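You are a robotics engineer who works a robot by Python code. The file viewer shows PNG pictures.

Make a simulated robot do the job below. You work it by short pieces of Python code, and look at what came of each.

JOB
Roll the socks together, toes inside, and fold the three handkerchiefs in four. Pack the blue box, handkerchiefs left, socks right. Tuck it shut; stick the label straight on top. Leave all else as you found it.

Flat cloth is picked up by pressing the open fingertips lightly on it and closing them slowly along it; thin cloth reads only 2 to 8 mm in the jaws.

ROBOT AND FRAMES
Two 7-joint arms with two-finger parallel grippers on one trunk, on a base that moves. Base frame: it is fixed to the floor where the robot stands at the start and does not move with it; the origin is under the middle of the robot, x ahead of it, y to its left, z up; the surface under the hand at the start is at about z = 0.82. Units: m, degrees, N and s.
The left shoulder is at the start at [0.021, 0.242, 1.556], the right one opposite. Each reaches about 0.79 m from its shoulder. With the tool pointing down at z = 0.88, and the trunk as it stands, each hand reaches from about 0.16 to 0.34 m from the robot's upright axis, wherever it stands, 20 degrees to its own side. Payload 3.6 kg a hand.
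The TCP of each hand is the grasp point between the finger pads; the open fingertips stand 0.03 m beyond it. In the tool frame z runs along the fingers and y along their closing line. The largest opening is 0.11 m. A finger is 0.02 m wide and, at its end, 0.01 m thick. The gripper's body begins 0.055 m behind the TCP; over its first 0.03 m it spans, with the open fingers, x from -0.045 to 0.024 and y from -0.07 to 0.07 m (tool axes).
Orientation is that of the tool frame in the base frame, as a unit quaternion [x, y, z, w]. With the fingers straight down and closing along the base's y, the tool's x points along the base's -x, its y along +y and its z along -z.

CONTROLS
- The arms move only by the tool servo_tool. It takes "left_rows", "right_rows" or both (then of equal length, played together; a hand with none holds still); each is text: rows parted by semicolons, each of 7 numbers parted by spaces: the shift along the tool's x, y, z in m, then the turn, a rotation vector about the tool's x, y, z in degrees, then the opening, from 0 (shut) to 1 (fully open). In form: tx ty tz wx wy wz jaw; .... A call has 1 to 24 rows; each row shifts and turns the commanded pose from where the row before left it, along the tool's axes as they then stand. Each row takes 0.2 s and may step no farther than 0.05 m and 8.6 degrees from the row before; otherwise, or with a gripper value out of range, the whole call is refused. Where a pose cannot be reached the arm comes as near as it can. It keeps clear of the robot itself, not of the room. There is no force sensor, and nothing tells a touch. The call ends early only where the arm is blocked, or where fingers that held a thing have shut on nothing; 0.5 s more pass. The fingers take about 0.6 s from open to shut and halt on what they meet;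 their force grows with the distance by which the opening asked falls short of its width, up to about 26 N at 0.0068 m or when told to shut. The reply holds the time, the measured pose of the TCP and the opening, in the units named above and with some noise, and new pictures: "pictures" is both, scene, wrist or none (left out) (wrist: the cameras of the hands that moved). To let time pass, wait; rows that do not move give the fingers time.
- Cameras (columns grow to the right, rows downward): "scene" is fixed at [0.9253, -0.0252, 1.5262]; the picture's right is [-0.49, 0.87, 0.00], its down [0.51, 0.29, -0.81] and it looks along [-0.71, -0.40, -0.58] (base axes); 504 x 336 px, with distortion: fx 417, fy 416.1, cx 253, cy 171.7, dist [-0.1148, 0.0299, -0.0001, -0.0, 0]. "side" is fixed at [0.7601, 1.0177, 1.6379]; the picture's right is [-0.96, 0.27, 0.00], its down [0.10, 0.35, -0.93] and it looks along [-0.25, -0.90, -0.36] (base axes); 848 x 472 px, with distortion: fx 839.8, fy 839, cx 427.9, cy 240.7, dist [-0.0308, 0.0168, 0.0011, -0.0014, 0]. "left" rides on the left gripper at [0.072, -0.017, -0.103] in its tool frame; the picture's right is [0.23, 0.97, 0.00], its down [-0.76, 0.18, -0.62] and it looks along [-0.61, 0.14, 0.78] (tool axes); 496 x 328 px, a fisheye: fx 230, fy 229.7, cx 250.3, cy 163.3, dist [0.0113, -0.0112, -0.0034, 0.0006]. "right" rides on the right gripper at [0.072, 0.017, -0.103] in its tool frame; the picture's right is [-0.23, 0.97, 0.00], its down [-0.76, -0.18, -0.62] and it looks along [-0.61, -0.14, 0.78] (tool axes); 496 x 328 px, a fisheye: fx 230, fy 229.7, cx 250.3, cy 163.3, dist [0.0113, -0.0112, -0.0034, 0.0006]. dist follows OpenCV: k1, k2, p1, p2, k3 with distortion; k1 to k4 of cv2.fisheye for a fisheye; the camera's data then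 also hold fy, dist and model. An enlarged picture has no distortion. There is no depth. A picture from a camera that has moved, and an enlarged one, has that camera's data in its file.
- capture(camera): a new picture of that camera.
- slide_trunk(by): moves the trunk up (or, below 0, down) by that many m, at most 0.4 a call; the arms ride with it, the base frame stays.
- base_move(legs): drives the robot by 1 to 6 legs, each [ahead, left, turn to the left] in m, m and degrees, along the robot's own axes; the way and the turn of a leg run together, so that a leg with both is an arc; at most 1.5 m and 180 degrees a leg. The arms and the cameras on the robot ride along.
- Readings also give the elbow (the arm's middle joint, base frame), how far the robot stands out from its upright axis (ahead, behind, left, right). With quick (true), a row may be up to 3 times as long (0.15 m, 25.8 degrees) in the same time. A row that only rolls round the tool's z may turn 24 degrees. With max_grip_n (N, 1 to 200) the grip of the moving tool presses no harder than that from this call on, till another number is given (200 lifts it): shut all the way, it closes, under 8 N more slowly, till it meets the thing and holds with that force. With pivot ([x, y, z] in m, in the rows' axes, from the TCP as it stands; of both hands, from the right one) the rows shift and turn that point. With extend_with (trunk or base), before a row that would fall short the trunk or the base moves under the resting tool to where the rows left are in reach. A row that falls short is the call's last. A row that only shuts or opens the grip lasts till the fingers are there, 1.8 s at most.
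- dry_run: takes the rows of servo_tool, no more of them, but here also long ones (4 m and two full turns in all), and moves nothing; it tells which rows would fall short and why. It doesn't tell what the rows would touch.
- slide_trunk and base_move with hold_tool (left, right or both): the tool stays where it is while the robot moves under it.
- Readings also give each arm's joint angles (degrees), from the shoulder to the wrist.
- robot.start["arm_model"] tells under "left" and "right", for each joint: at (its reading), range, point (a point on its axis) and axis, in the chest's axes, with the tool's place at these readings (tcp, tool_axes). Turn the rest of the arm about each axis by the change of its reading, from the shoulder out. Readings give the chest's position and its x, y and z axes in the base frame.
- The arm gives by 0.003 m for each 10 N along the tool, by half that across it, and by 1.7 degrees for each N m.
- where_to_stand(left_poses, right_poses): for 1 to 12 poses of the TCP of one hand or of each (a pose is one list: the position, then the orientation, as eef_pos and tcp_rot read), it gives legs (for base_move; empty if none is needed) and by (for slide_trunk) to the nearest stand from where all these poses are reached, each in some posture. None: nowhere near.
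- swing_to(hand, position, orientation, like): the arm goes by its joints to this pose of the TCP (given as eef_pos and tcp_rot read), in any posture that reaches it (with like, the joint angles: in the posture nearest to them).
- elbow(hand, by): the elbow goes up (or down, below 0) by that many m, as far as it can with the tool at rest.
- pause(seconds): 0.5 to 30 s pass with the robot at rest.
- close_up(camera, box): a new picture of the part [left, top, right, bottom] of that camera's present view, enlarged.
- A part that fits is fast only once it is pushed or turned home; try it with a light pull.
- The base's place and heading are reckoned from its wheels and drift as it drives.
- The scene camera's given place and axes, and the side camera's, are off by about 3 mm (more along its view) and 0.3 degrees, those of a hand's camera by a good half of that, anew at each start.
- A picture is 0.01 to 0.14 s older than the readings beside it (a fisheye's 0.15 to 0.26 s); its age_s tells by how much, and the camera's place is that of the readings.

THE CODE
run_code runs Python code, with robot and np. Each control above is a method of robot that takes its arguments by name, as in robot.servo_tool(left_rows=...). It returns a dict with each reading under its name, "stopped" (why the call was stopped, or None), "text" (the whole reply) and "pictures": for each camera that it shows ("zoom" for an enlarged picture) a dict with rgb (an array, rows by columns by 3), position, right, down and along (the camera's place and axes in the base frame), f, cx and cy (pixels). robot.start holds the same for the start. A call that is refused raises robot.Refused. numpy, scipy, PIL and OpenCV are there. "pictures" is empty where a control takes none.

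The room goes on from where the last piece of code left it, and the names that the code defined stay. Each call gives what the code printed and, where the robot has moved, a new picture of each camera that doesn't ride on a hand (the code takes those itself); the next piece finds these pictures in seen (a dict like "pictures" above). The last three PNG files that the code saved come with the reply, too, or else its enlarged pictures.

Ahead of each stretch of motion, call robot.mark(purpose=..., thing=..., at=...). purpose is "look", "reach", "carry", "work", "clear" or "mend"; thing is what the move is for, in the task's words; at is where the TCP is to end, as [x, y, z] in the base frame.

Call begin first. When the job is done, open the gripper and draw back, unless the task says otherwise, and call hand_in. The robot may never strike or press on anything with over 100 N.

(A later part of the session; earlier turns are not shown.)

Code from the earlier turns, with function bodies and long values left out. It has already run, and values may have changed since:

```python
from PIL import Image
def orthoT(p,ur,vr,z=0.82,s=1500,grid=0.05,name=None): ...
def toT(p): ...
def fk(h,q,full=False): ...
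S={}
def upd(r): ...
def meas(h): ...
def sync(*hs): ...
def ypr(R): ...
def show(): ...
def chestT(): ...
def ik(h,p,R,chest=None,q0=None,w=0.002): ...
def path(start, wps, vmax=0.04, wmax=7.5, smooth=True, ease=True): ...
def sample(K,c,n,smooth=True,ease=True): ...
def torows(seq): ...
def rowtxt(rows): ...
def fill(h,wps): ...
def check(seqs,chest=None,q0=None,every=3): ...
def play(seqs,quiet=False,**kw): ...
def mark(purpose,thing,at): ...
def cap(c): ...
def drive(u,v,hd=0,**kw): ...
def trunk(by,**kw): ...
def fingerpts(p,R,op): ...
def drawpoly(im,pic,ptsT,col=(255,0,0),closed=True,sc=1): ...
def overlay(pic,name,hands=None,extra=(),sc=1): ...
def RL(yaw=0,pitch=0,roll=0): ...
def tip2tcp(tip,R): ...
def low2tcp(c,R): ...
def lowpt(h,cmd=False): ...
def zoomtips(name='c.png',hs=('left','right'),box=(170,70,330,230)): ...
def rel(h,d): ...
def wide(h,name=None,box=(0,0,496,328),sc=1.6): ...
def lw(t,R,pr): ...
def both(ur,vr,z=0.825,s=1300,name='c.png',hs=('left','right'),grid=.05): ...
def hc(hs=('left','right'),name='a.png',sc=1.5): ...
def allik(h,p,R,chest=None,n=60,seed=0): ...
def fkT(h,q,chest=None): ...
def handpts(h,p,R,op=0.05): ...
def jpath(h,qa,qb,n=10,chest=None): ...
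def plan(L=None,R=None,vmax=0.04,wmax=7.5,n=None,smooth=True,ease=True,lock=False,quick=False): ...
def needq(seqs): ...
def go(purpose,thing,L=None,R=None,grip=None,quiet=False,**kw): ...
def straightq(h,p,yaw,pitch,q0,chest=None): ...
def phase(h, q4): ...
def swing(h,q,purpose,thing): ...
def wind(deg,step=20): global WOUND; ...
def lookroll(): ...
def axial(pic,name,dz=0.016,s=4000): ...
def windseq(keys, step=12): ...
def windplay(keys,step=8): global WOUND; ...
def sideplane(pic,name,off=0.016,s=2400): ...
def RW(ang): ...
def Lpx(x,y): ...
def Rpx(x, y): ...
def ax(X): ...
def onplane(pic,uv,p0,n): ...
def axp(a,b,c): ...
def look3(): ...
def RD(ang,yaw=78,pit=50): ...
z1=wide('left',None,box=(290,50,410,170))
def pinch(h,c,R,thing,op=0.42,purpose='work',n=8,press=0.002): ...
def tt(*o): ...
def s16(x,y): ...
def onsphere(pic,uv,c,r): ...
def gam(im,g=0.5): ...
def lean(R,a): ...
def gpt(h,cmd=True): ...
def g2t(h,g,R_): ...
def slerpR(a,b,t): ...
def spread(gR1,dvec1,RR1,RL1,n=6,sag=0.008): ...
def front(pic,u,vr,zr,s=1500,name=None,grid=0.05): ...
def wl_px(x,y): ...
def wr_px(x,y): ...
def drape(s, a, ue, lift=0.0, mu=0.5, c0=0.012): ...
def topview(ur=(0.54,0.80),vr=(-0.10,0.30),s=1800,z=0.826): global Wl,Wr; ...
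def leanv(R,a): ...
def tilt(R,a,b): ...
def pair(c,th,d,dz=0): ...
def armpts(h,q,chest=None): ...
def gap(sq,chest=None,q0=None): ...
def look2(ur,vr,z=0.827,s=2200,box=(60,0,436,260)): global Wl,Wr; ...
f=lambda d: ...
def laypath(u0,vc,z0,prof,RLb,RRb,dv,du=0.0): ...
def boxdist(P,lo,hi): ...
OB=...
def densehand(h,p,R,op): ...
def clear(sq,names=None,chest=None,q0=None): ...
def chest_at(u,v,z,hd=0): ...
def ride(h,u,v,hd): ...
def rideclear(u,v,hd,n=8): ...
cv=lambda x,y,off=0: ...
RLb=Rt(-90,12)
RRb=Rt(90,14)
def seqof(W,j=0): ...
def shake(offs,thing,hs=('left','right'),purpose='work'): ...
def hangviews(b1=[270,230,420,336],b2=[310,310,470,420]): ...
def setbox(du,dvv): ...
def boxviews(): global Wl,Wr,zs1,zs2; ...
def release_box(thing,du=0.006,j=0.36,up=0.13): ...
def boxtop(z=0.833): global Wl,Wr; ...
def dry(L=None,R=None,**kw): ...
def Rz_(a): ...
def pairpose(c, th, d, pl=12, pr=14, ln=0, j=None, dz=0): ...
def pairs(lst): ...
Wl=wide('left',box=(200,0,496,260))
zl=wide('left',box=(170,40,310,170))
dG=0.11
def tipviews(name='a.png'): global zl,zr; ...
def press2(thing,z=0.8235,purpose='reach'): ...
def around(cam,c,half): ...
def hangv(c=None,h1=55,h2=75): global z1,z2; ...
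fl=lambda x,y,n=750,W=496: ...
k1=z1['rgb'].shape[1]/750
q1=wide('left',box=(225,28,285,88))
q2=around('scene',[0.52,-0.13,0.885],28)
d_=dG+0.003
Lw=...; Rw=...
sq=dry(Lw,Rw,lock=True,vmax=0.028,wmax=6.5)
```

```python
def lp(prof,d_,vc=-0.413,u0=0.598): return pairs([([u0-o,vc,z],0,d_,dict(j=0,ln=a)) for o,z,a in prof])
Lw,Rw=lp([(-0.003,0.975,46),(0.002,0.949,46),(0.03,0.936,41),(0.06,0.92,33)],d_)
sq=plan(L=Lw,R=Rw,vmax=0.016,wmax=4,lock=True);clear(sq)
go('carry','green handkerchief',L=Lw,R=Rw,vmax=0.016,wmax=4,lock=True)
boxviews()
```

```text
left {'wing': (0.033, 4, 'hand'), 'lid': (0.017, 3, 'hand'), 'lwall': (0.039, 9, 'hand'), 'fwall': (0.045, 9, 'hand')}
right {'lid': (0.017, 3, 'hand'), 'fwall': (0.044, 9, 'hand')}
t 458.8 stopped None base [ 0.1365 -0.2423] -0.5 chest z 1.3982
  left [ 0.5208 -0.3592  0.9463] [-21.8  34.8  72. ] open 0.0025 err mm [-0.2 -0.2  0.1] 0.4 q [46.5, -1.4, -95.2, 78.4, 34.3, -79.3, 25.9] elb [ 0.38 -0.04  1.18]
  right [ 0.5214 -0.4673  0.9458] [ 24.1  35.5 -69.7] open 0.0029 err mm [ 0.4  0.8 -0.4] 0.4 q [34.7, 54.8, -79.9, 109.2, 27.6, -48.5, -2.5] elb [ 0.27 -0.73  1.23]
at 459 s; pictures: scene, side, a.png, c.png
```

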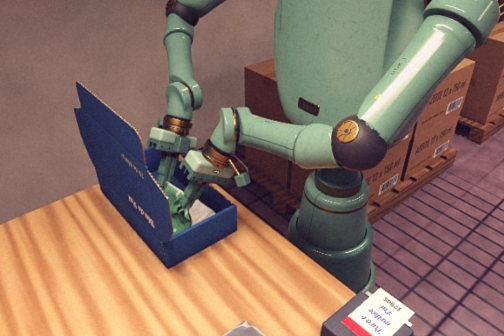

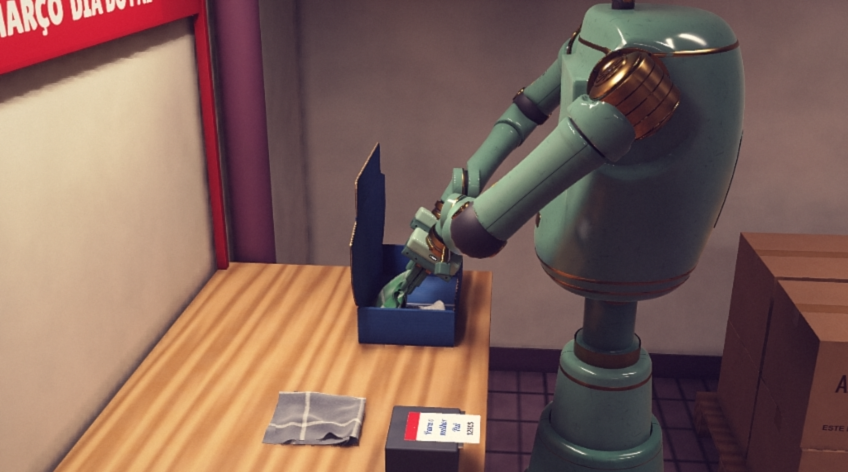

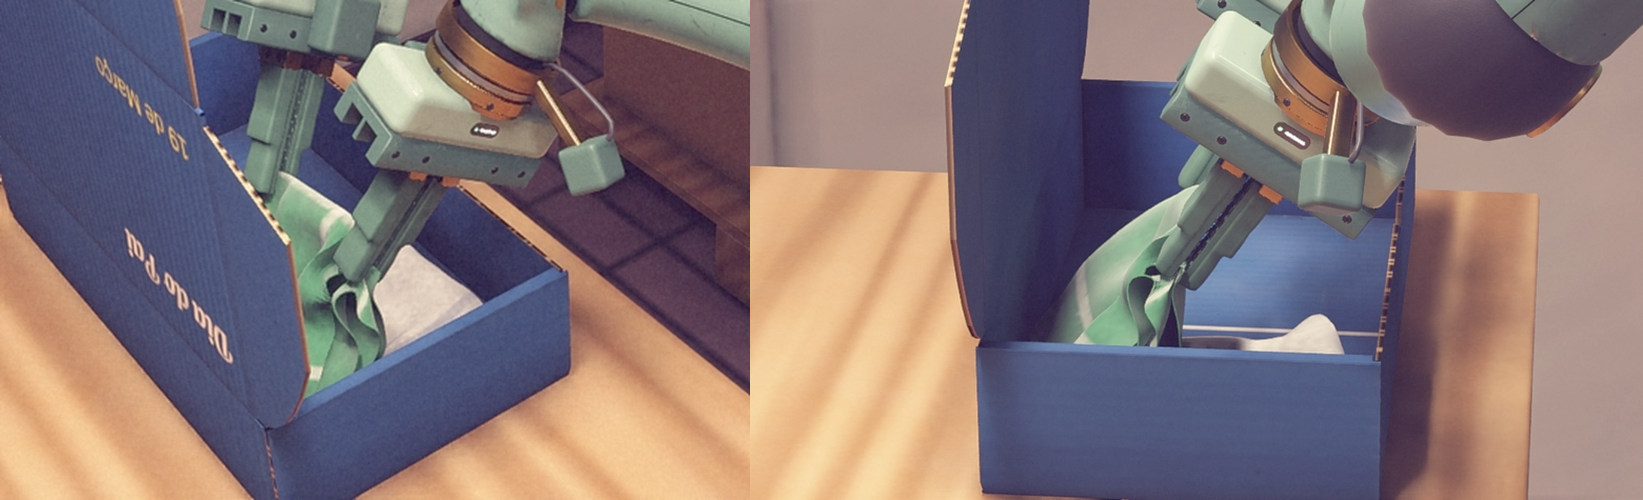

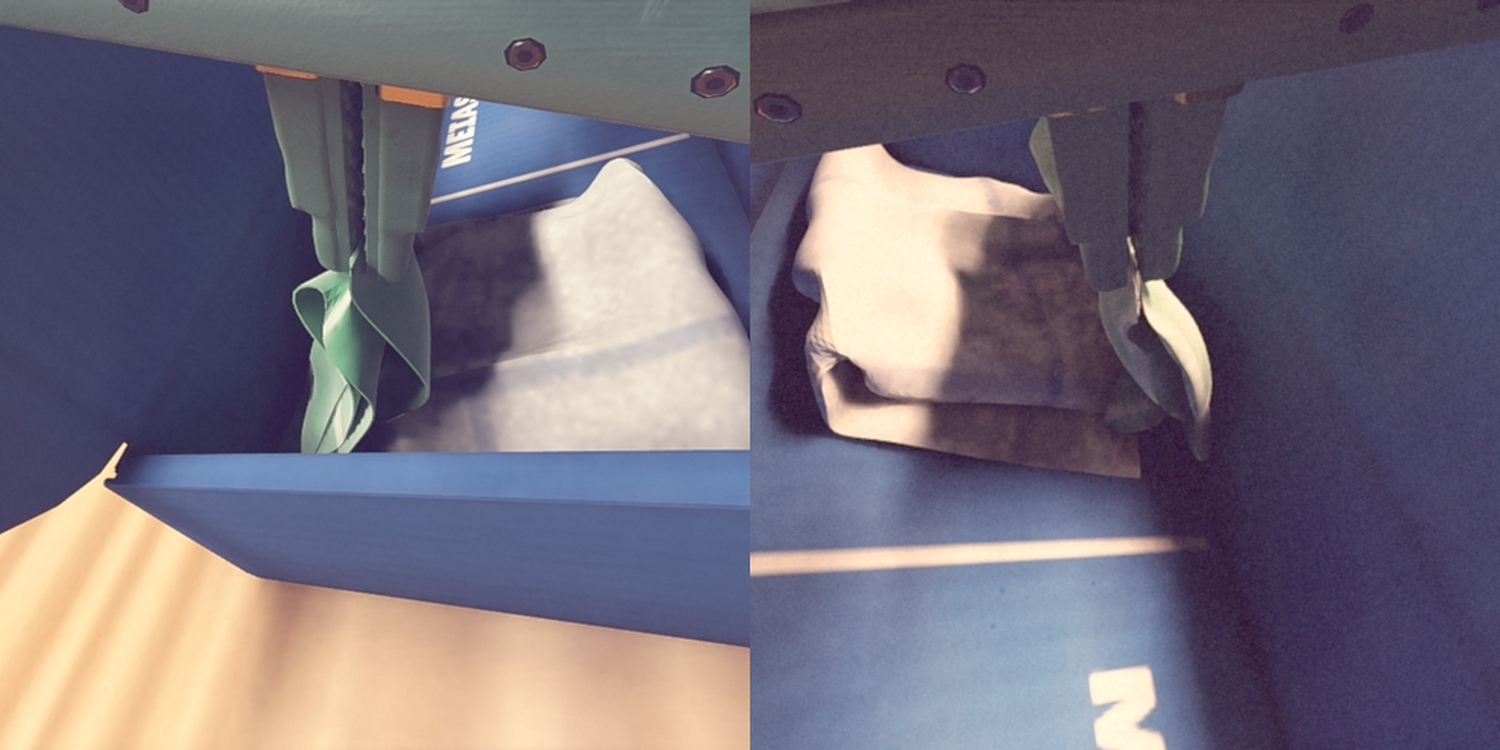

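```python
Lw,Rw=lp([(0.088,0.899,25),(0.106,0.881,20),(0.114,0.868,17)],d_)
sq=plan(L=Lw,R=Rw,vmax=0.016,wmax=4,lock=True);clear(sq)
go('carry','green handkerchief',L=Lw,R=Rw,vmax=0.016,wmax=4,lock=True)
boxviews()
```

```text
left {'lwall': (0.027, 6, 'hand'), 'fwall': (0.016, 6, 'hand')}
right {'fwall': (0.016, 6, 'hand')}
t 460.6 stopped None base [ 0.1365 -0.2423] -0.5 chest z 1.3982
  left [ 0.4747 -0.3592  0.8981] [-36.6  21.   55.3] open 0.0025 err mm [-0.2 -0.1  0.2] 0.3 q [43.6, -2.6, -95.1, 72.7, 47.1, -73.7, 19.1] elb [ 0.37 -0.05  1.17]
  right [ 0.4757 -0.4671  0.8976] [ 40.3  21.8 -51.6] open 0.0029 err mm [ 0.9  1.  -0.3] 0.2 q [39.1, 52.6, -88.5, 103.7, 46.5, -48.3, -9.9] elb [ 0.29 -0.72  1.23]
at 461 s; pictures: scene, side, a.png, c.png
```

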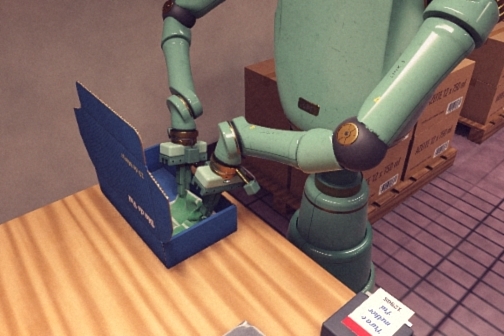

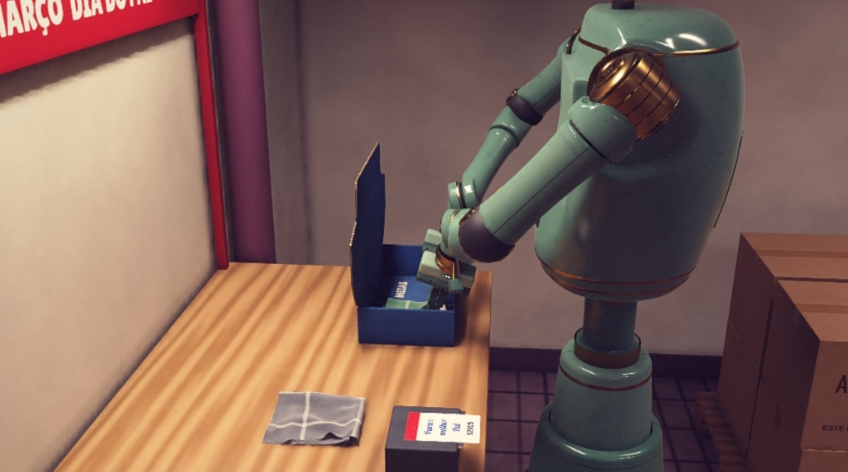

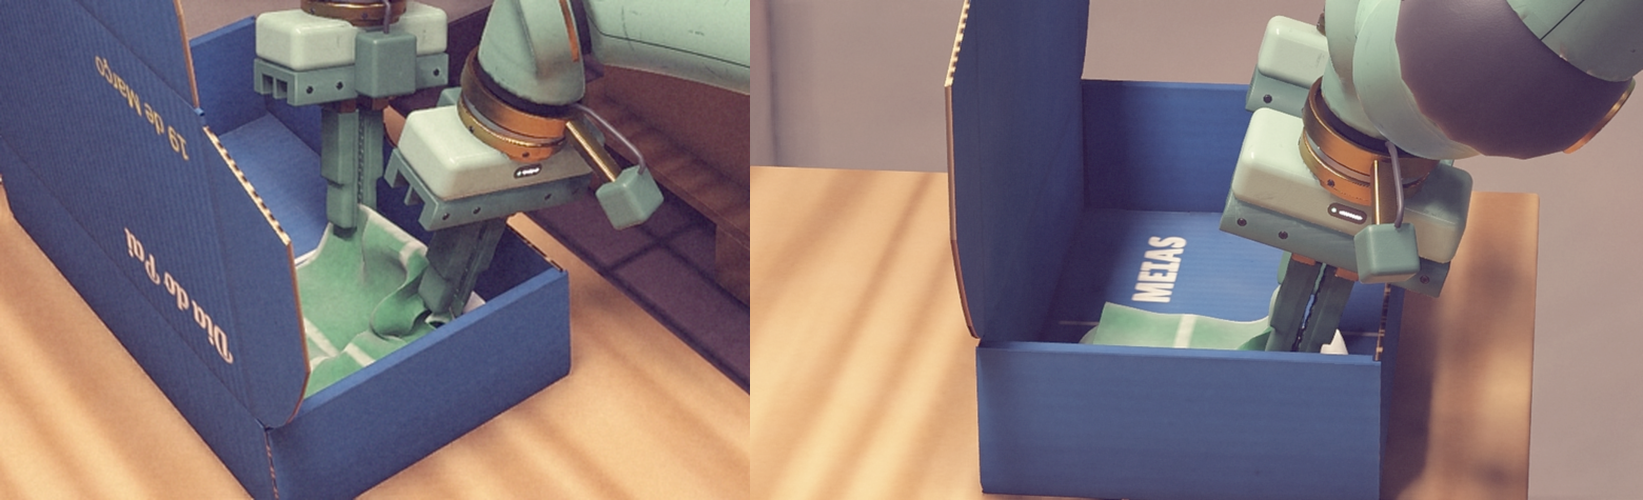

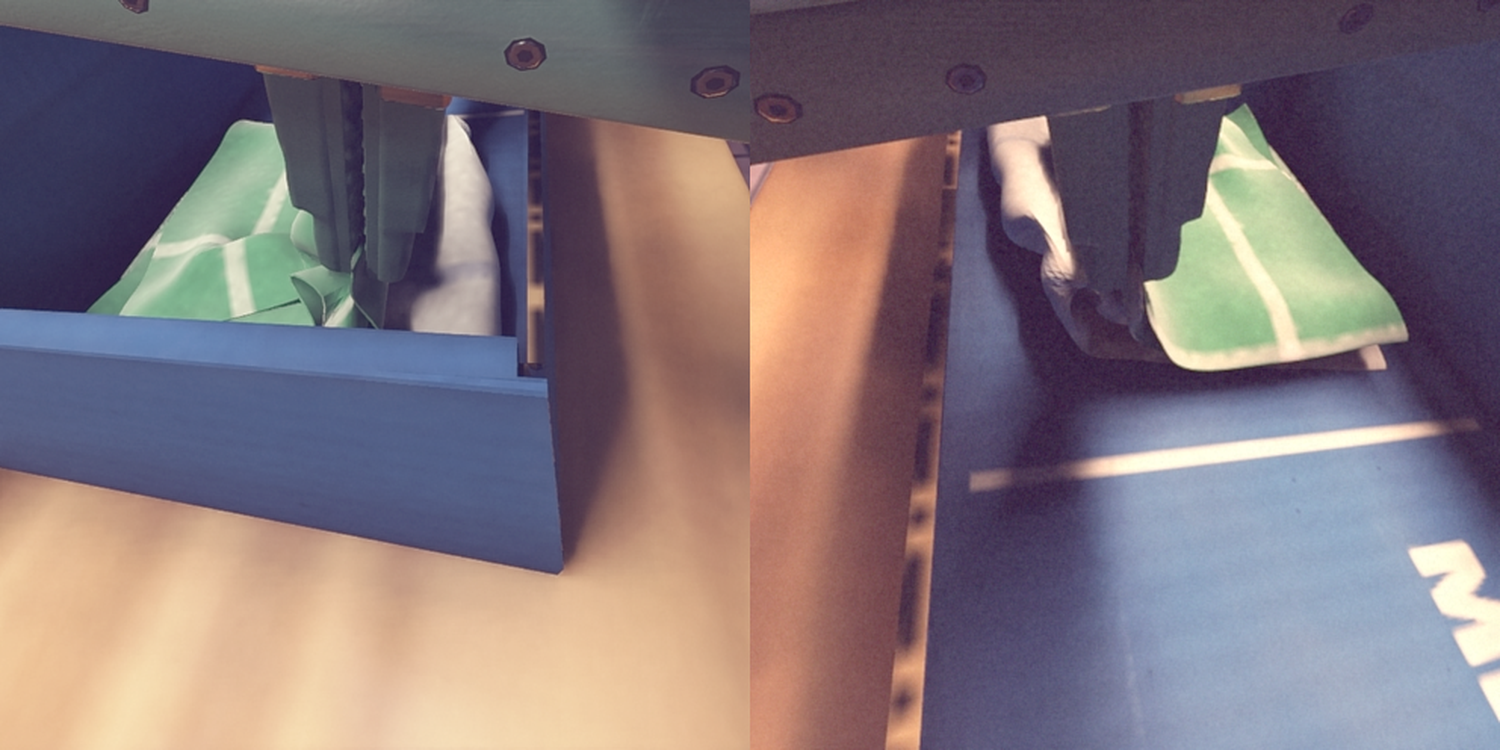

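```python
Ra=lean(RLb,13);Rb=lean(RRb,14)
Lw=[(g2t('left',gpt('left')+[-0.012,0.002,-0.002],Ra),Ra,0)];Rw=[(g2t('right',gpt('right')+[-0.004,0,-0.001],Rb),Rb,0)]
clear(plan(L=Lw,R=Rw,n=2))
go('carry','green handkerchief',L=Lw,R=Rw,n=2,quiet=True)
def release_box(dul,dur,j=0.3,up=0.13):
    W={}
    for h,Rb,du in(('left',RLb,dul),('right',RRb,dur)):
        g=gpt(h);R1=lean(Rb,9);R2_=lean(Rb,6)
        W[h]=[(g2t(h,g+[du,0,0.004],R1),R1,j),(g2t(h,g+[du,0,0.03],R1),R1,j),(g2t(h,g+[du+0.005,0,up],R2_),R2_,j+0.1)]
    return W
W=release_box(0.011,0.005)
clear(plan(L=W['left'],R=W['right'],lock=True))
```

```text
left {'lwall': (0.025, 2, 'hand'), 'fwall': (0.007, 2, 'hand')}
right {'fwall': (0.014, 2, 'hand')}
left {'lwall': (0.025, 0, 'hand'), 'fwall': (0.007, 0, 'hand')}
right {'fwall': (0.01, 1, 'hand')}
at 462 s; pictures: scene, side
```

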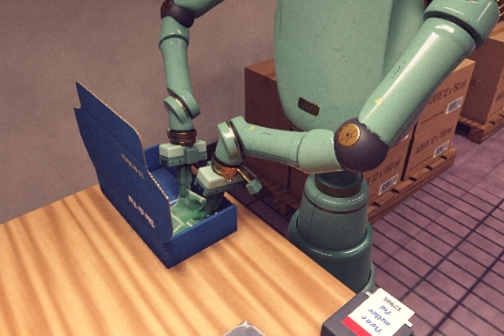

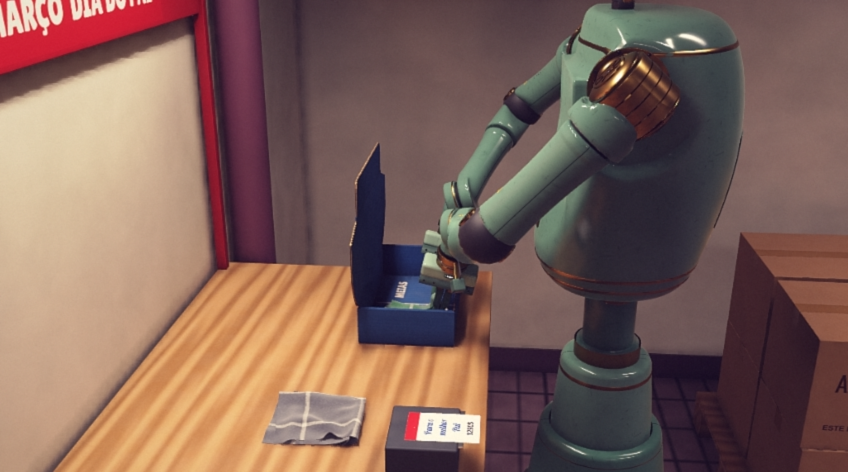

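```python
go('clear','green handkerchief',L=W['left'][:1],R=W['right'][:1],n=1,quiet=True)
go('clear','green handkerchief',L=W['left'][1:],R=W['right'][1:],vmax=0.03,lock=True)
boxviews();boxtop(0.845)
```

```text
t 464.5 stopped None base [ 0.1364 -0.2424] -0.5 chest z 1.3984
  left [ 0.4846 -0.3567  1.0266] [-64.2  13.5  26.3] open 0.0425 err mm [-0.1  0.4 -0.4] 0.2 q [56.0, 0.7, -85.7, 88.0, 78.1, -95.1, 24.5] elb [ 0.42 -0.03  1.22]
  right [ 0.4876 -0.4675  1.0276] [ 66.2  15.2 -24.4] open 0.0429 err mm [ 0.9  0.5 -0.5] 0.3 q [58.4, 59.5, -88.0, 117.8, 83.3, -70.2, -10.8] elb [ 0.31 -0.74  1.3 ]
at 464 s; pictures: scene, side, a.png, b.png, c.png
```

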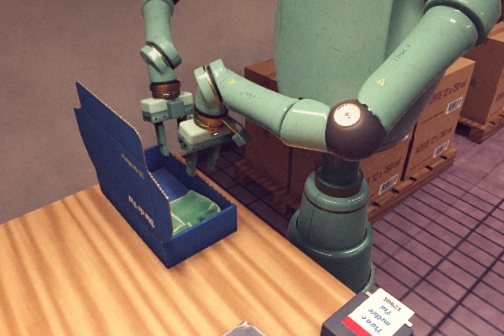

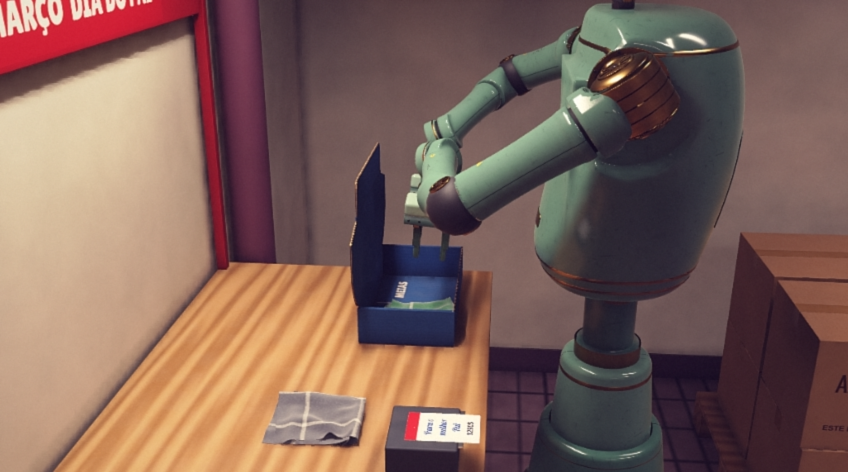

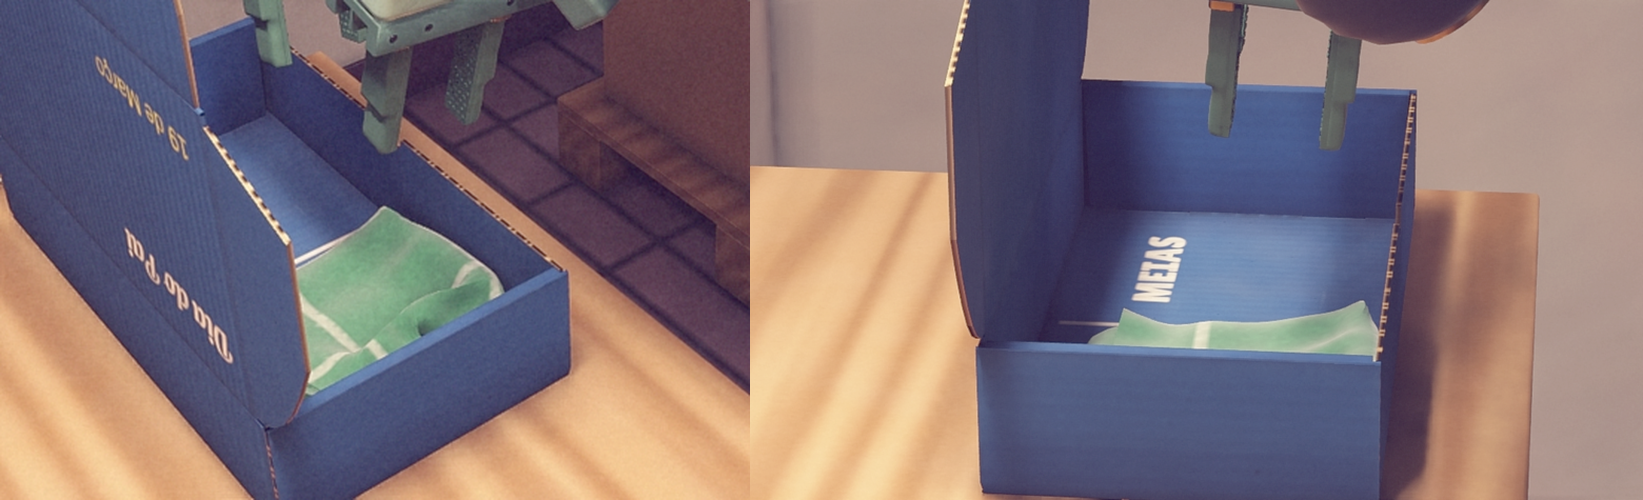

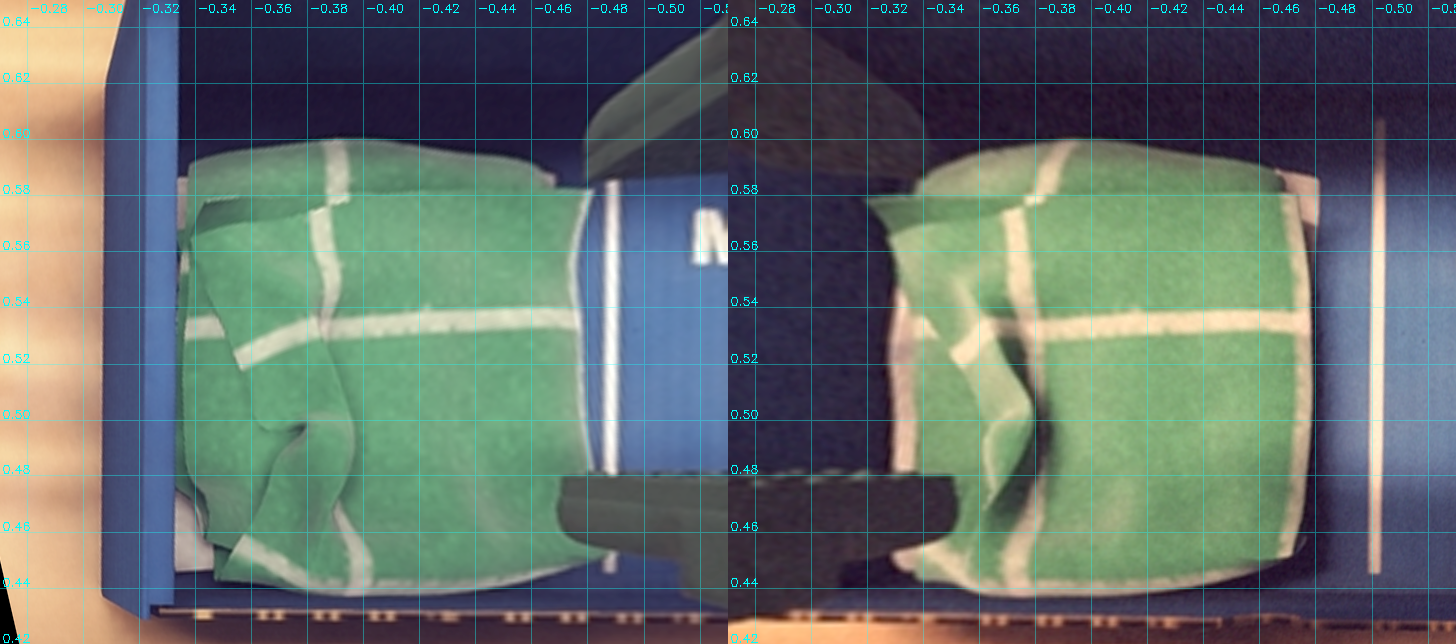

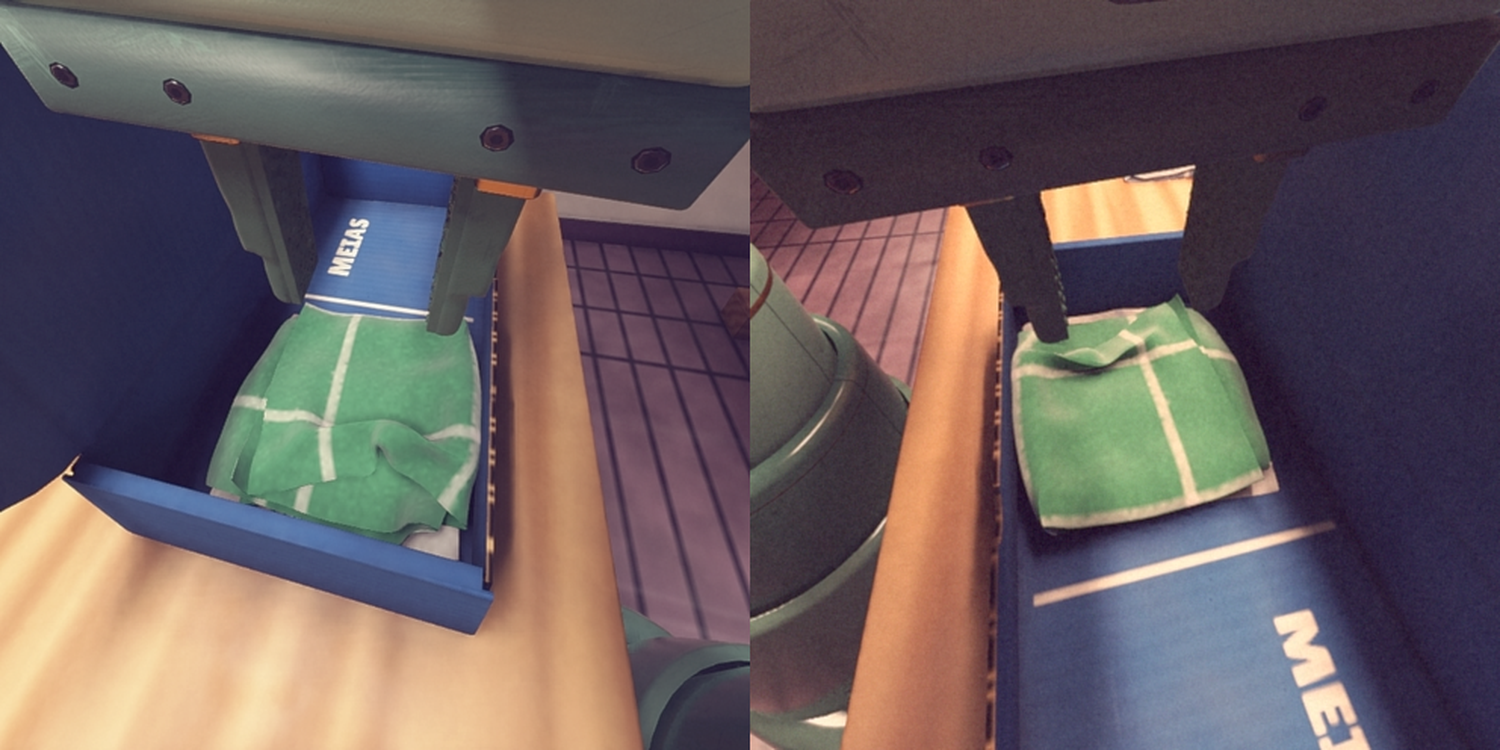

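```python
g2=robot.close_up(camera='side',box=[245,375,385,460])['pictures']['zoom']
Image.fromarray(np.hstack([np.array(Image.fromarray(g2['rgb']).resize((1000,560),Image.LANCZOS)),orthoT(g2,(0.54,0.78),(-0.14,0.10),z=0.824,s=560/0.24,grid=0.02)[:560]])).save('a.png')
for zc,ub,vb in [(1.40,0.137,-0.242),(1.30,0.137,-0.242),(1.25,0.137,-0.242),(1.40,0.155,-0.15),(1.40,0.155,-0.10)]:
    ch=chest_at(ub,vb,zc,0);print('--',zc,ub,vb)
    for z in (0.825,1.06):
        L_,R_=pairpose([0.585 if z<0.9 else 0.53,-0.02,z],0,0.115)
        for h,P in(('left',L_),('right',R_)):
            q,e,el=ik(h,P[0],P[1],ch,S[h+'_joint angles']);print(h,z,np.round(q),round(e,4),np.round(el,2))
```

```text
-- 1.4 0.137 -0.242
left 0.825 [ 45.  34. -76.  56.  95. -63. -56.] 0.0001 [0.36 0.15 1.2 ]
right 0.825 [ 49. -21. -90.  18.  82. -49. -32.] 0.067 [ 0.37 -0.35  1.21]
left 1.06 [ 58.  62. -71. 110. 107. -91. -19.] 0.0001 [0.31 0.26 1.31]
right 1.06 [ 70. -11. -87.  68.  97. -89.  14.] 0.0001 [ 0.44 -0.4   1.29]
-- 1.3 0.137 -0.242
left 0.825 [ 50.  46. -74.  79.  97. -76. -39.] 0.0 [0.35 0.2  1.15]
right 0.825 [ 59. -21. -90.  28.  91. -66. -21.] 0.0285 [ 0.4  -0.35  1.15]
left 1.06 [  69.   64.  -67.  115.  124. -106.   -8.] 0.0002 [0.32 0.27 1.25]
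right 1.06 [ 83. -10. -84.  73. 111. -97.  22.] 0.0001 [ 0.46 -0.4   1.26]
-- 1.25 0.137 -0.242
left 0.825 [ 53.  50. -72.  87. 101. -83. -33.] 0.0001 [0.35 0.22 1.12]
right 0.825 [ 65. -21. -90.  34.  97. -74. -14.] 0.0069 [ 0.41 -0.35  1.12]
left 1.06 [  76.   64.  -66.  114.  133. -113.   -3.] 0.0 [0.32 0.27 1.22]
right 1.06 [  89.  -10.  -83.   73.  118. -100.   24.] 0.0 [ 0.47 -0.4   1.24]
-- 1.4 0.155 -0.15
left 0.825 [ 44.  29. -80.  64.  85. -63. -38.] 0.0001 [0.38 0.22 1.19]
right 0.825 [ 49. -21. -84.  12.  87. -56. -43.] 0.0015 [ 0.39 -0.25  1.21]
left 1.06 [ 59.  51. -74. 116. 102. -95.  -0.] 0.0 [0.37 0.32 1.29]
right 1.06 [ 71.   8. -89.  92.  97. -90.  21.] 0.0 [ 0.47 -0.41  1.29]
-- 1.4 0.155 -0.1
left 0.825 [ 45.  23. -80.  63.  82. -65. -33.] 0.0002 [0.39 0.23 1.19]
right 0.825 [ 49.  -3. -88.  40.  84. -60. -29.] 0.0001 [ 0.41 -0.3   1.19]
left 1.06 [ 60.  43. -76. 114. 101. -97.   7.] 0.0 [0.4  0.33 1.28]
right 1.06 [ 71.  17. -89. 100.  98. -89.  19.] 0.0 [ 0.47 -0.4   1.29]
at 464 s; pictures: a.png
```

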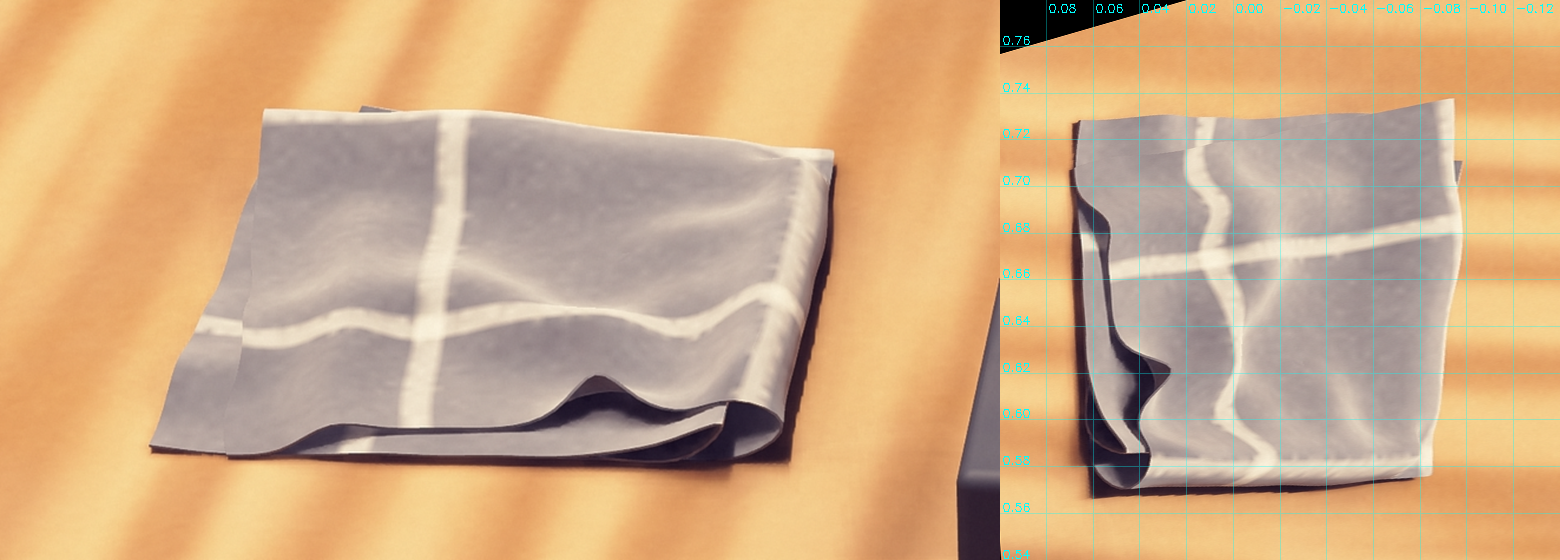

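```python
rideclear(0.15,-0.09,0)
mark('reach','grey handkerchief',ride('left',0.15,-0.09,0)[0]);drive(0.15,-0.09,0)
Lw,Rw=pairs([([0.53,-0.13,0.99],0,0.113,dict(j=0.45,ln=3)),([0.59,-0.03,0.93],0,0.113,dict(j=0.45,ln=0))])
sq=plan(L=Lw,R=Rw,lock=True);gap(sq);clear(sq);check(sq,every=100)
go('reach','grey handkerchief',L=Lw,R=Rw,lock=True)
look2((0.50,0.76),(-0.13,0.10),z=0.829,s=2800)
Image.fromarray(gam(orthoT(Wl,(0.40,0.60),(-0.04,0.18),z=0.899,s=2800,grid=0.02),.7)).save('c.png')
```

```text
left {}
right {'wing': 0.063, 'lid': 0.057}
t 466.5 stopped None base [ 0.1501 -0.0902] -0.3 chest z 1.3986
  left [ 0.5008 -0.2021  1.0264] [-63.6  13.5  26.6] open 0.0425 err mm [0. 0. 0.] 0.0 q [56.0, 0.6, -85.8, 87.9, 78.0, -95.0, 24.4] elb [0.43 0.12 1.22]
  right [ 0.5047 -0.3128  1.0273] [ 68.1  15.2 -22.8] open 0.0429 err mm [0. 0. 0.] 0.0 q [58.5, 59.4, -88.0, 117.5, 83.9, -70.4, -11.0] elb [ 0.33 -0.59  1.3 ]
gaps arm-arm, arm-hand, hand-hand [0.067 0.069 0.044] [6 6 6]
left {'disp': (0.04, 8, 'hand')}
right {'wing': (0.04, 3, 'hand'), 'lid': (0.053, 2, 'hand')}
left 0 [ 0.501 -0.202  1.026] [ 56.   1. -86.  88.  78. -95.  24.] 0.0 [0.44 0.12 1.22]
left 8 [0.59  0.024 0.961] [ 52.  29. -77.  83.  88. -82. -15.] 0.0 [0.4  0.27 1.22]
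left worst 0.0001
right 0 [ 0.505 -0.313  1.027] [ 58.  59. -88. 117.  84. -70. -11.] 0.0 [ 0.33 -0.59  1.3 ]
right 8 [ 0.59  -0.085  0.961] [ 59.  11. -88.  70.  89. -75.  -9.] 0.0001 [ 0.44 -0.36  1.23]
right worst 0.0001
t 468.7 stopped None base [ 0.15   -0.0903] -0.3 chest z 1.3986
  left [0.5898 0.0245 0.9616] [-89.4  12.    0.7] open 0.0496 err mm [-0.2  0.6  0.4] 0.2 q [51.9, 28.9, -77.5, 83.0, 87.7, -81.5, -15.0] elb [0.41 0.28 1.22]
  right [ 0.5888 -0.085   0.9614] [90.9 13.7  0.8] open 0.0499 err mm [-1.2  0.1  0.1] 0.3 q [58.5, 10.8, -87.7, 70.5, 88.7, -75.4, -8.8] elb [ 0.44 -0.36  1.23]
at 469 s; pictures: scene, side, b.png, a.png, c.png
```

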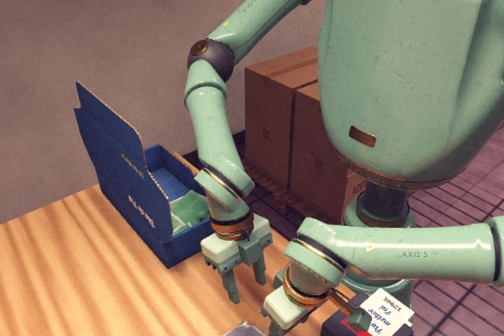

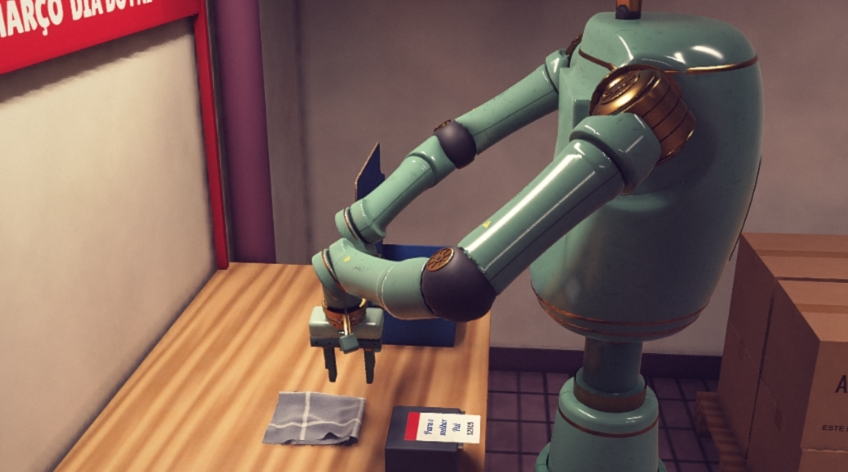

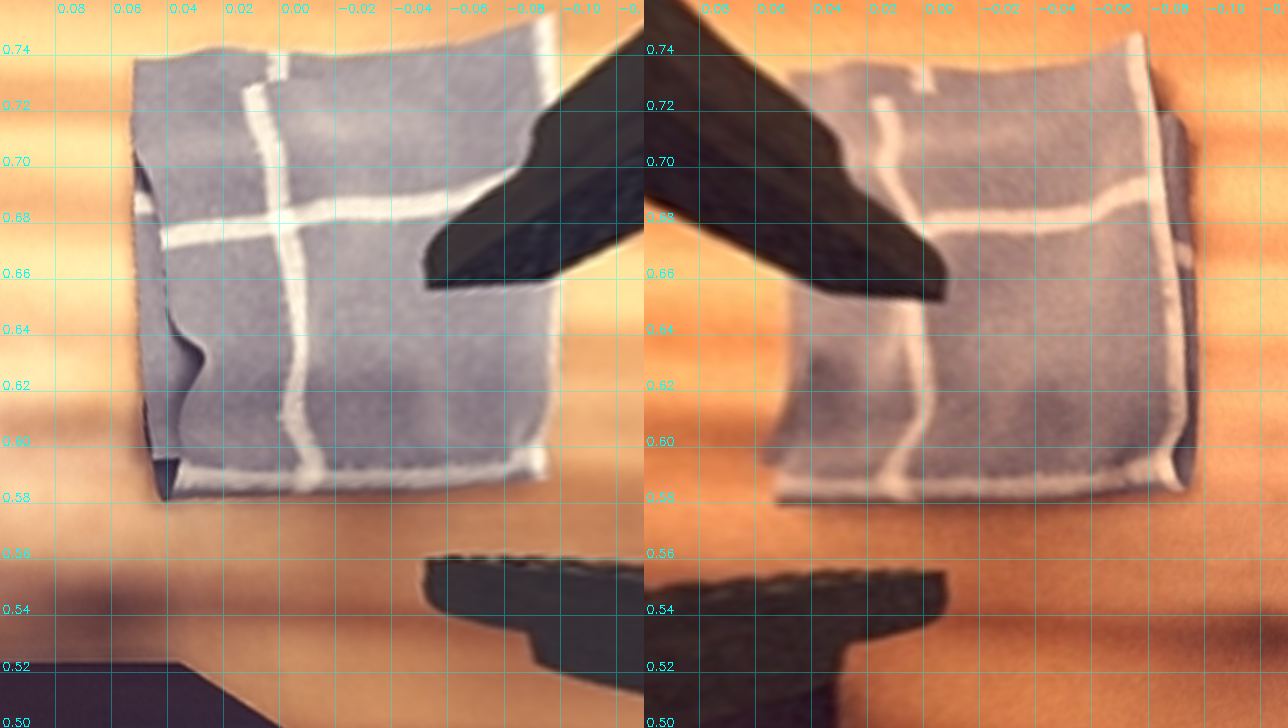

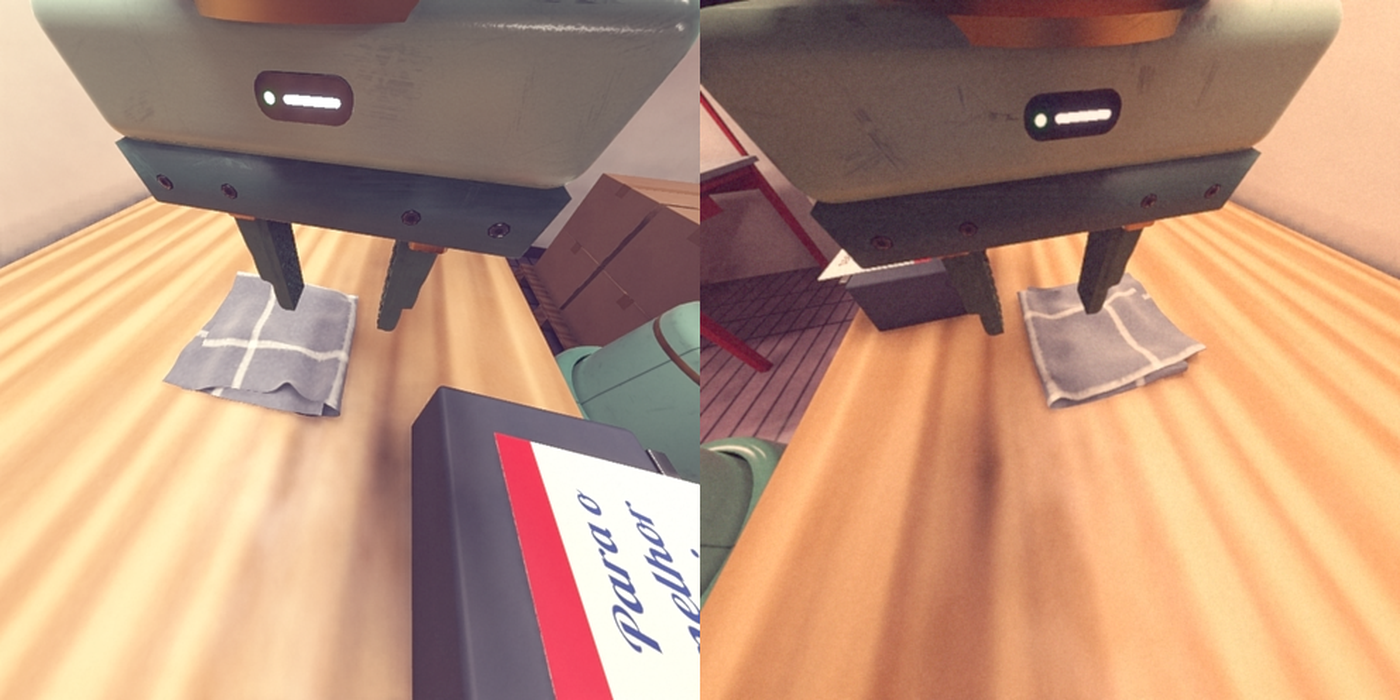

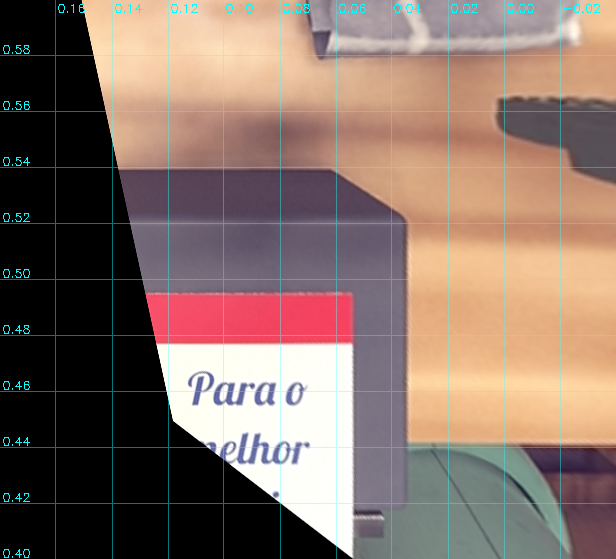

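```python
OB['disp']=([0.37,0.035,0.8],[0.523,0.16,0.899])
Ra=lean(RLb,-1);Rb=lean(RRb,3)
gl=np.array([0.596,0.029,0.8255]);gr=np.array([0.591,-0.082,0.8255])
Lw=[(g2t('left',gl+[0,0,0.035],Ra),Ra,0.42),(g2t('left',gl,Ra),Ra,0.42)];Rw=[(g2t('right',gr+[0,0,0.035],Rb),Rb,0.42),(g2t('right',gr,Rb),Rb,0.42)]
sq=plan(L=Lw,R=Rw,lock=True,vmax=0.025);gap(sq);clear(sq)
go('reach','grey handkerchief',L=Lw,R=Rw,lock=True,vmax=0.025)
print(lowpt('left'),lowpt('right'));tipviews()
```

```text
gaps arm-arm, arm-hand, hand-hand [0.066 0.066 0.043] [3 4 2]
left {'disp': (0.009, 6, 'hand')}
right {'wing': (0.049, 0, 'hand')}
t 470.5 stopped None base [ 0.15   -0.0903] -0.3 chest z 1.3987
  left [0.5958 0.0274 0.8575] [-94.3  12.1  -4.3] open 0.0466 err mm [-0.8  1.   0.8] 0.2 q [44.9, 18.1, -76.3, 56.9, 82.8, -68.0, -34.8] elb [0.39 0.22 1.18]
  right [ 0.5885 -0.0799  0.8567] [ 78.5  14.  -12.1] open 0.0469 err mm [-0.8  0.6 -0. ] 0.4 q [48.7, 0.5, -87.5, 45.5, 79.3, -58.9, -26.8] elb [ 0.41 -0.31  1.19]
[0.5953 0.0299 0.8263] [ 0.5901 -0.0816  0.8255]
at 471 s; pictures: scene, side, a.png
```

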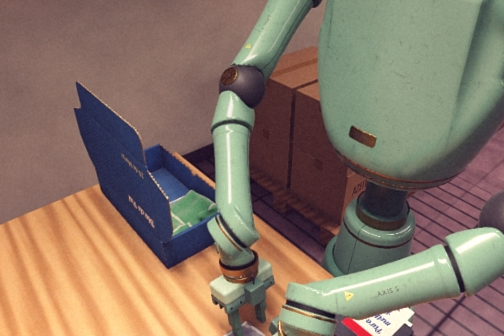

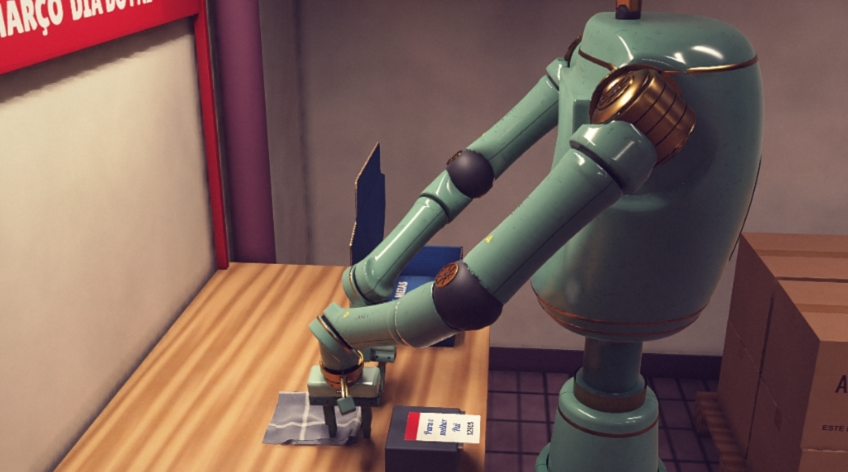

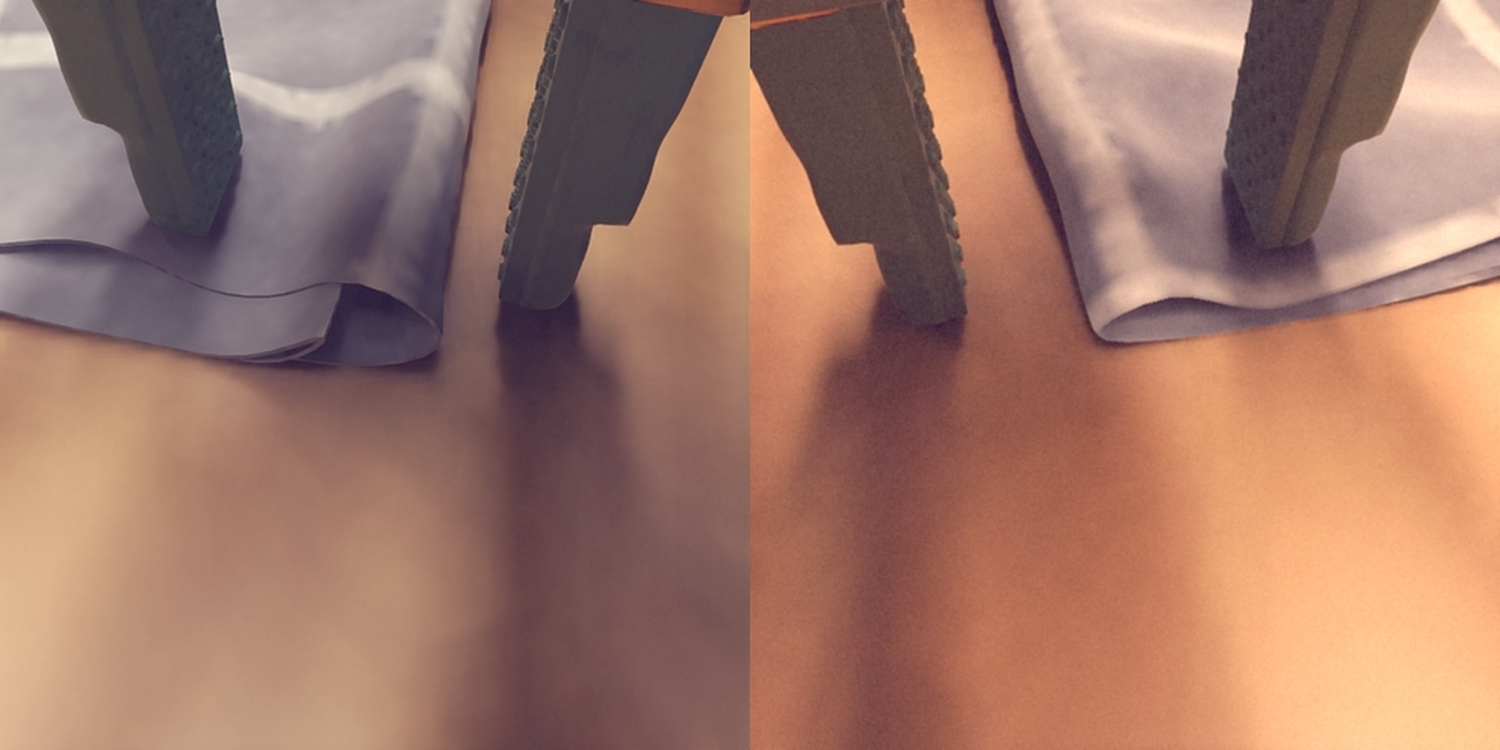

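```python
go('work','grey handkerchief',L=[(rel('left',[0,0,-0.002]),None,0.42),(rel('left',[0,0,-0.003]),None,0.36),(None,None,0.24),(None,None,0.13)],R=[(rel('right',[0,0,-0.003]),None,0.42),(rel('right',[0,0,-0.004]),None,0.36),(None,None,0.24),(None,None,0.13)],n=7,ease=False)
tipviews()
```

```text
t 473.2 stopped None base [ 0.15   -0.0903] -0.3 chest z 1.3987
  left [0.5966 0.0266 0.8568] [-92.6  12.   -2.5] open 0.0136 err mm [0.  0.2 3.1] 0.5 q [44.9, 17.7, -76.3, 56.2, 82.5, -67.7, -35.0] elb [0.4  0.22 1.18]
  right [ 0.5891 -0.079   0.8557] [ 77.9  14.3 -12.5] open 0.0138 err mm [-0.2  1.6  3. ] 0.1 q [48.5, 0.1, -87.2, 44.5, 79.3, -58.3, -27.6] elb [ 0.41 -0.31  1.19]
at 473 s; pictures: scene, side, a.png
```

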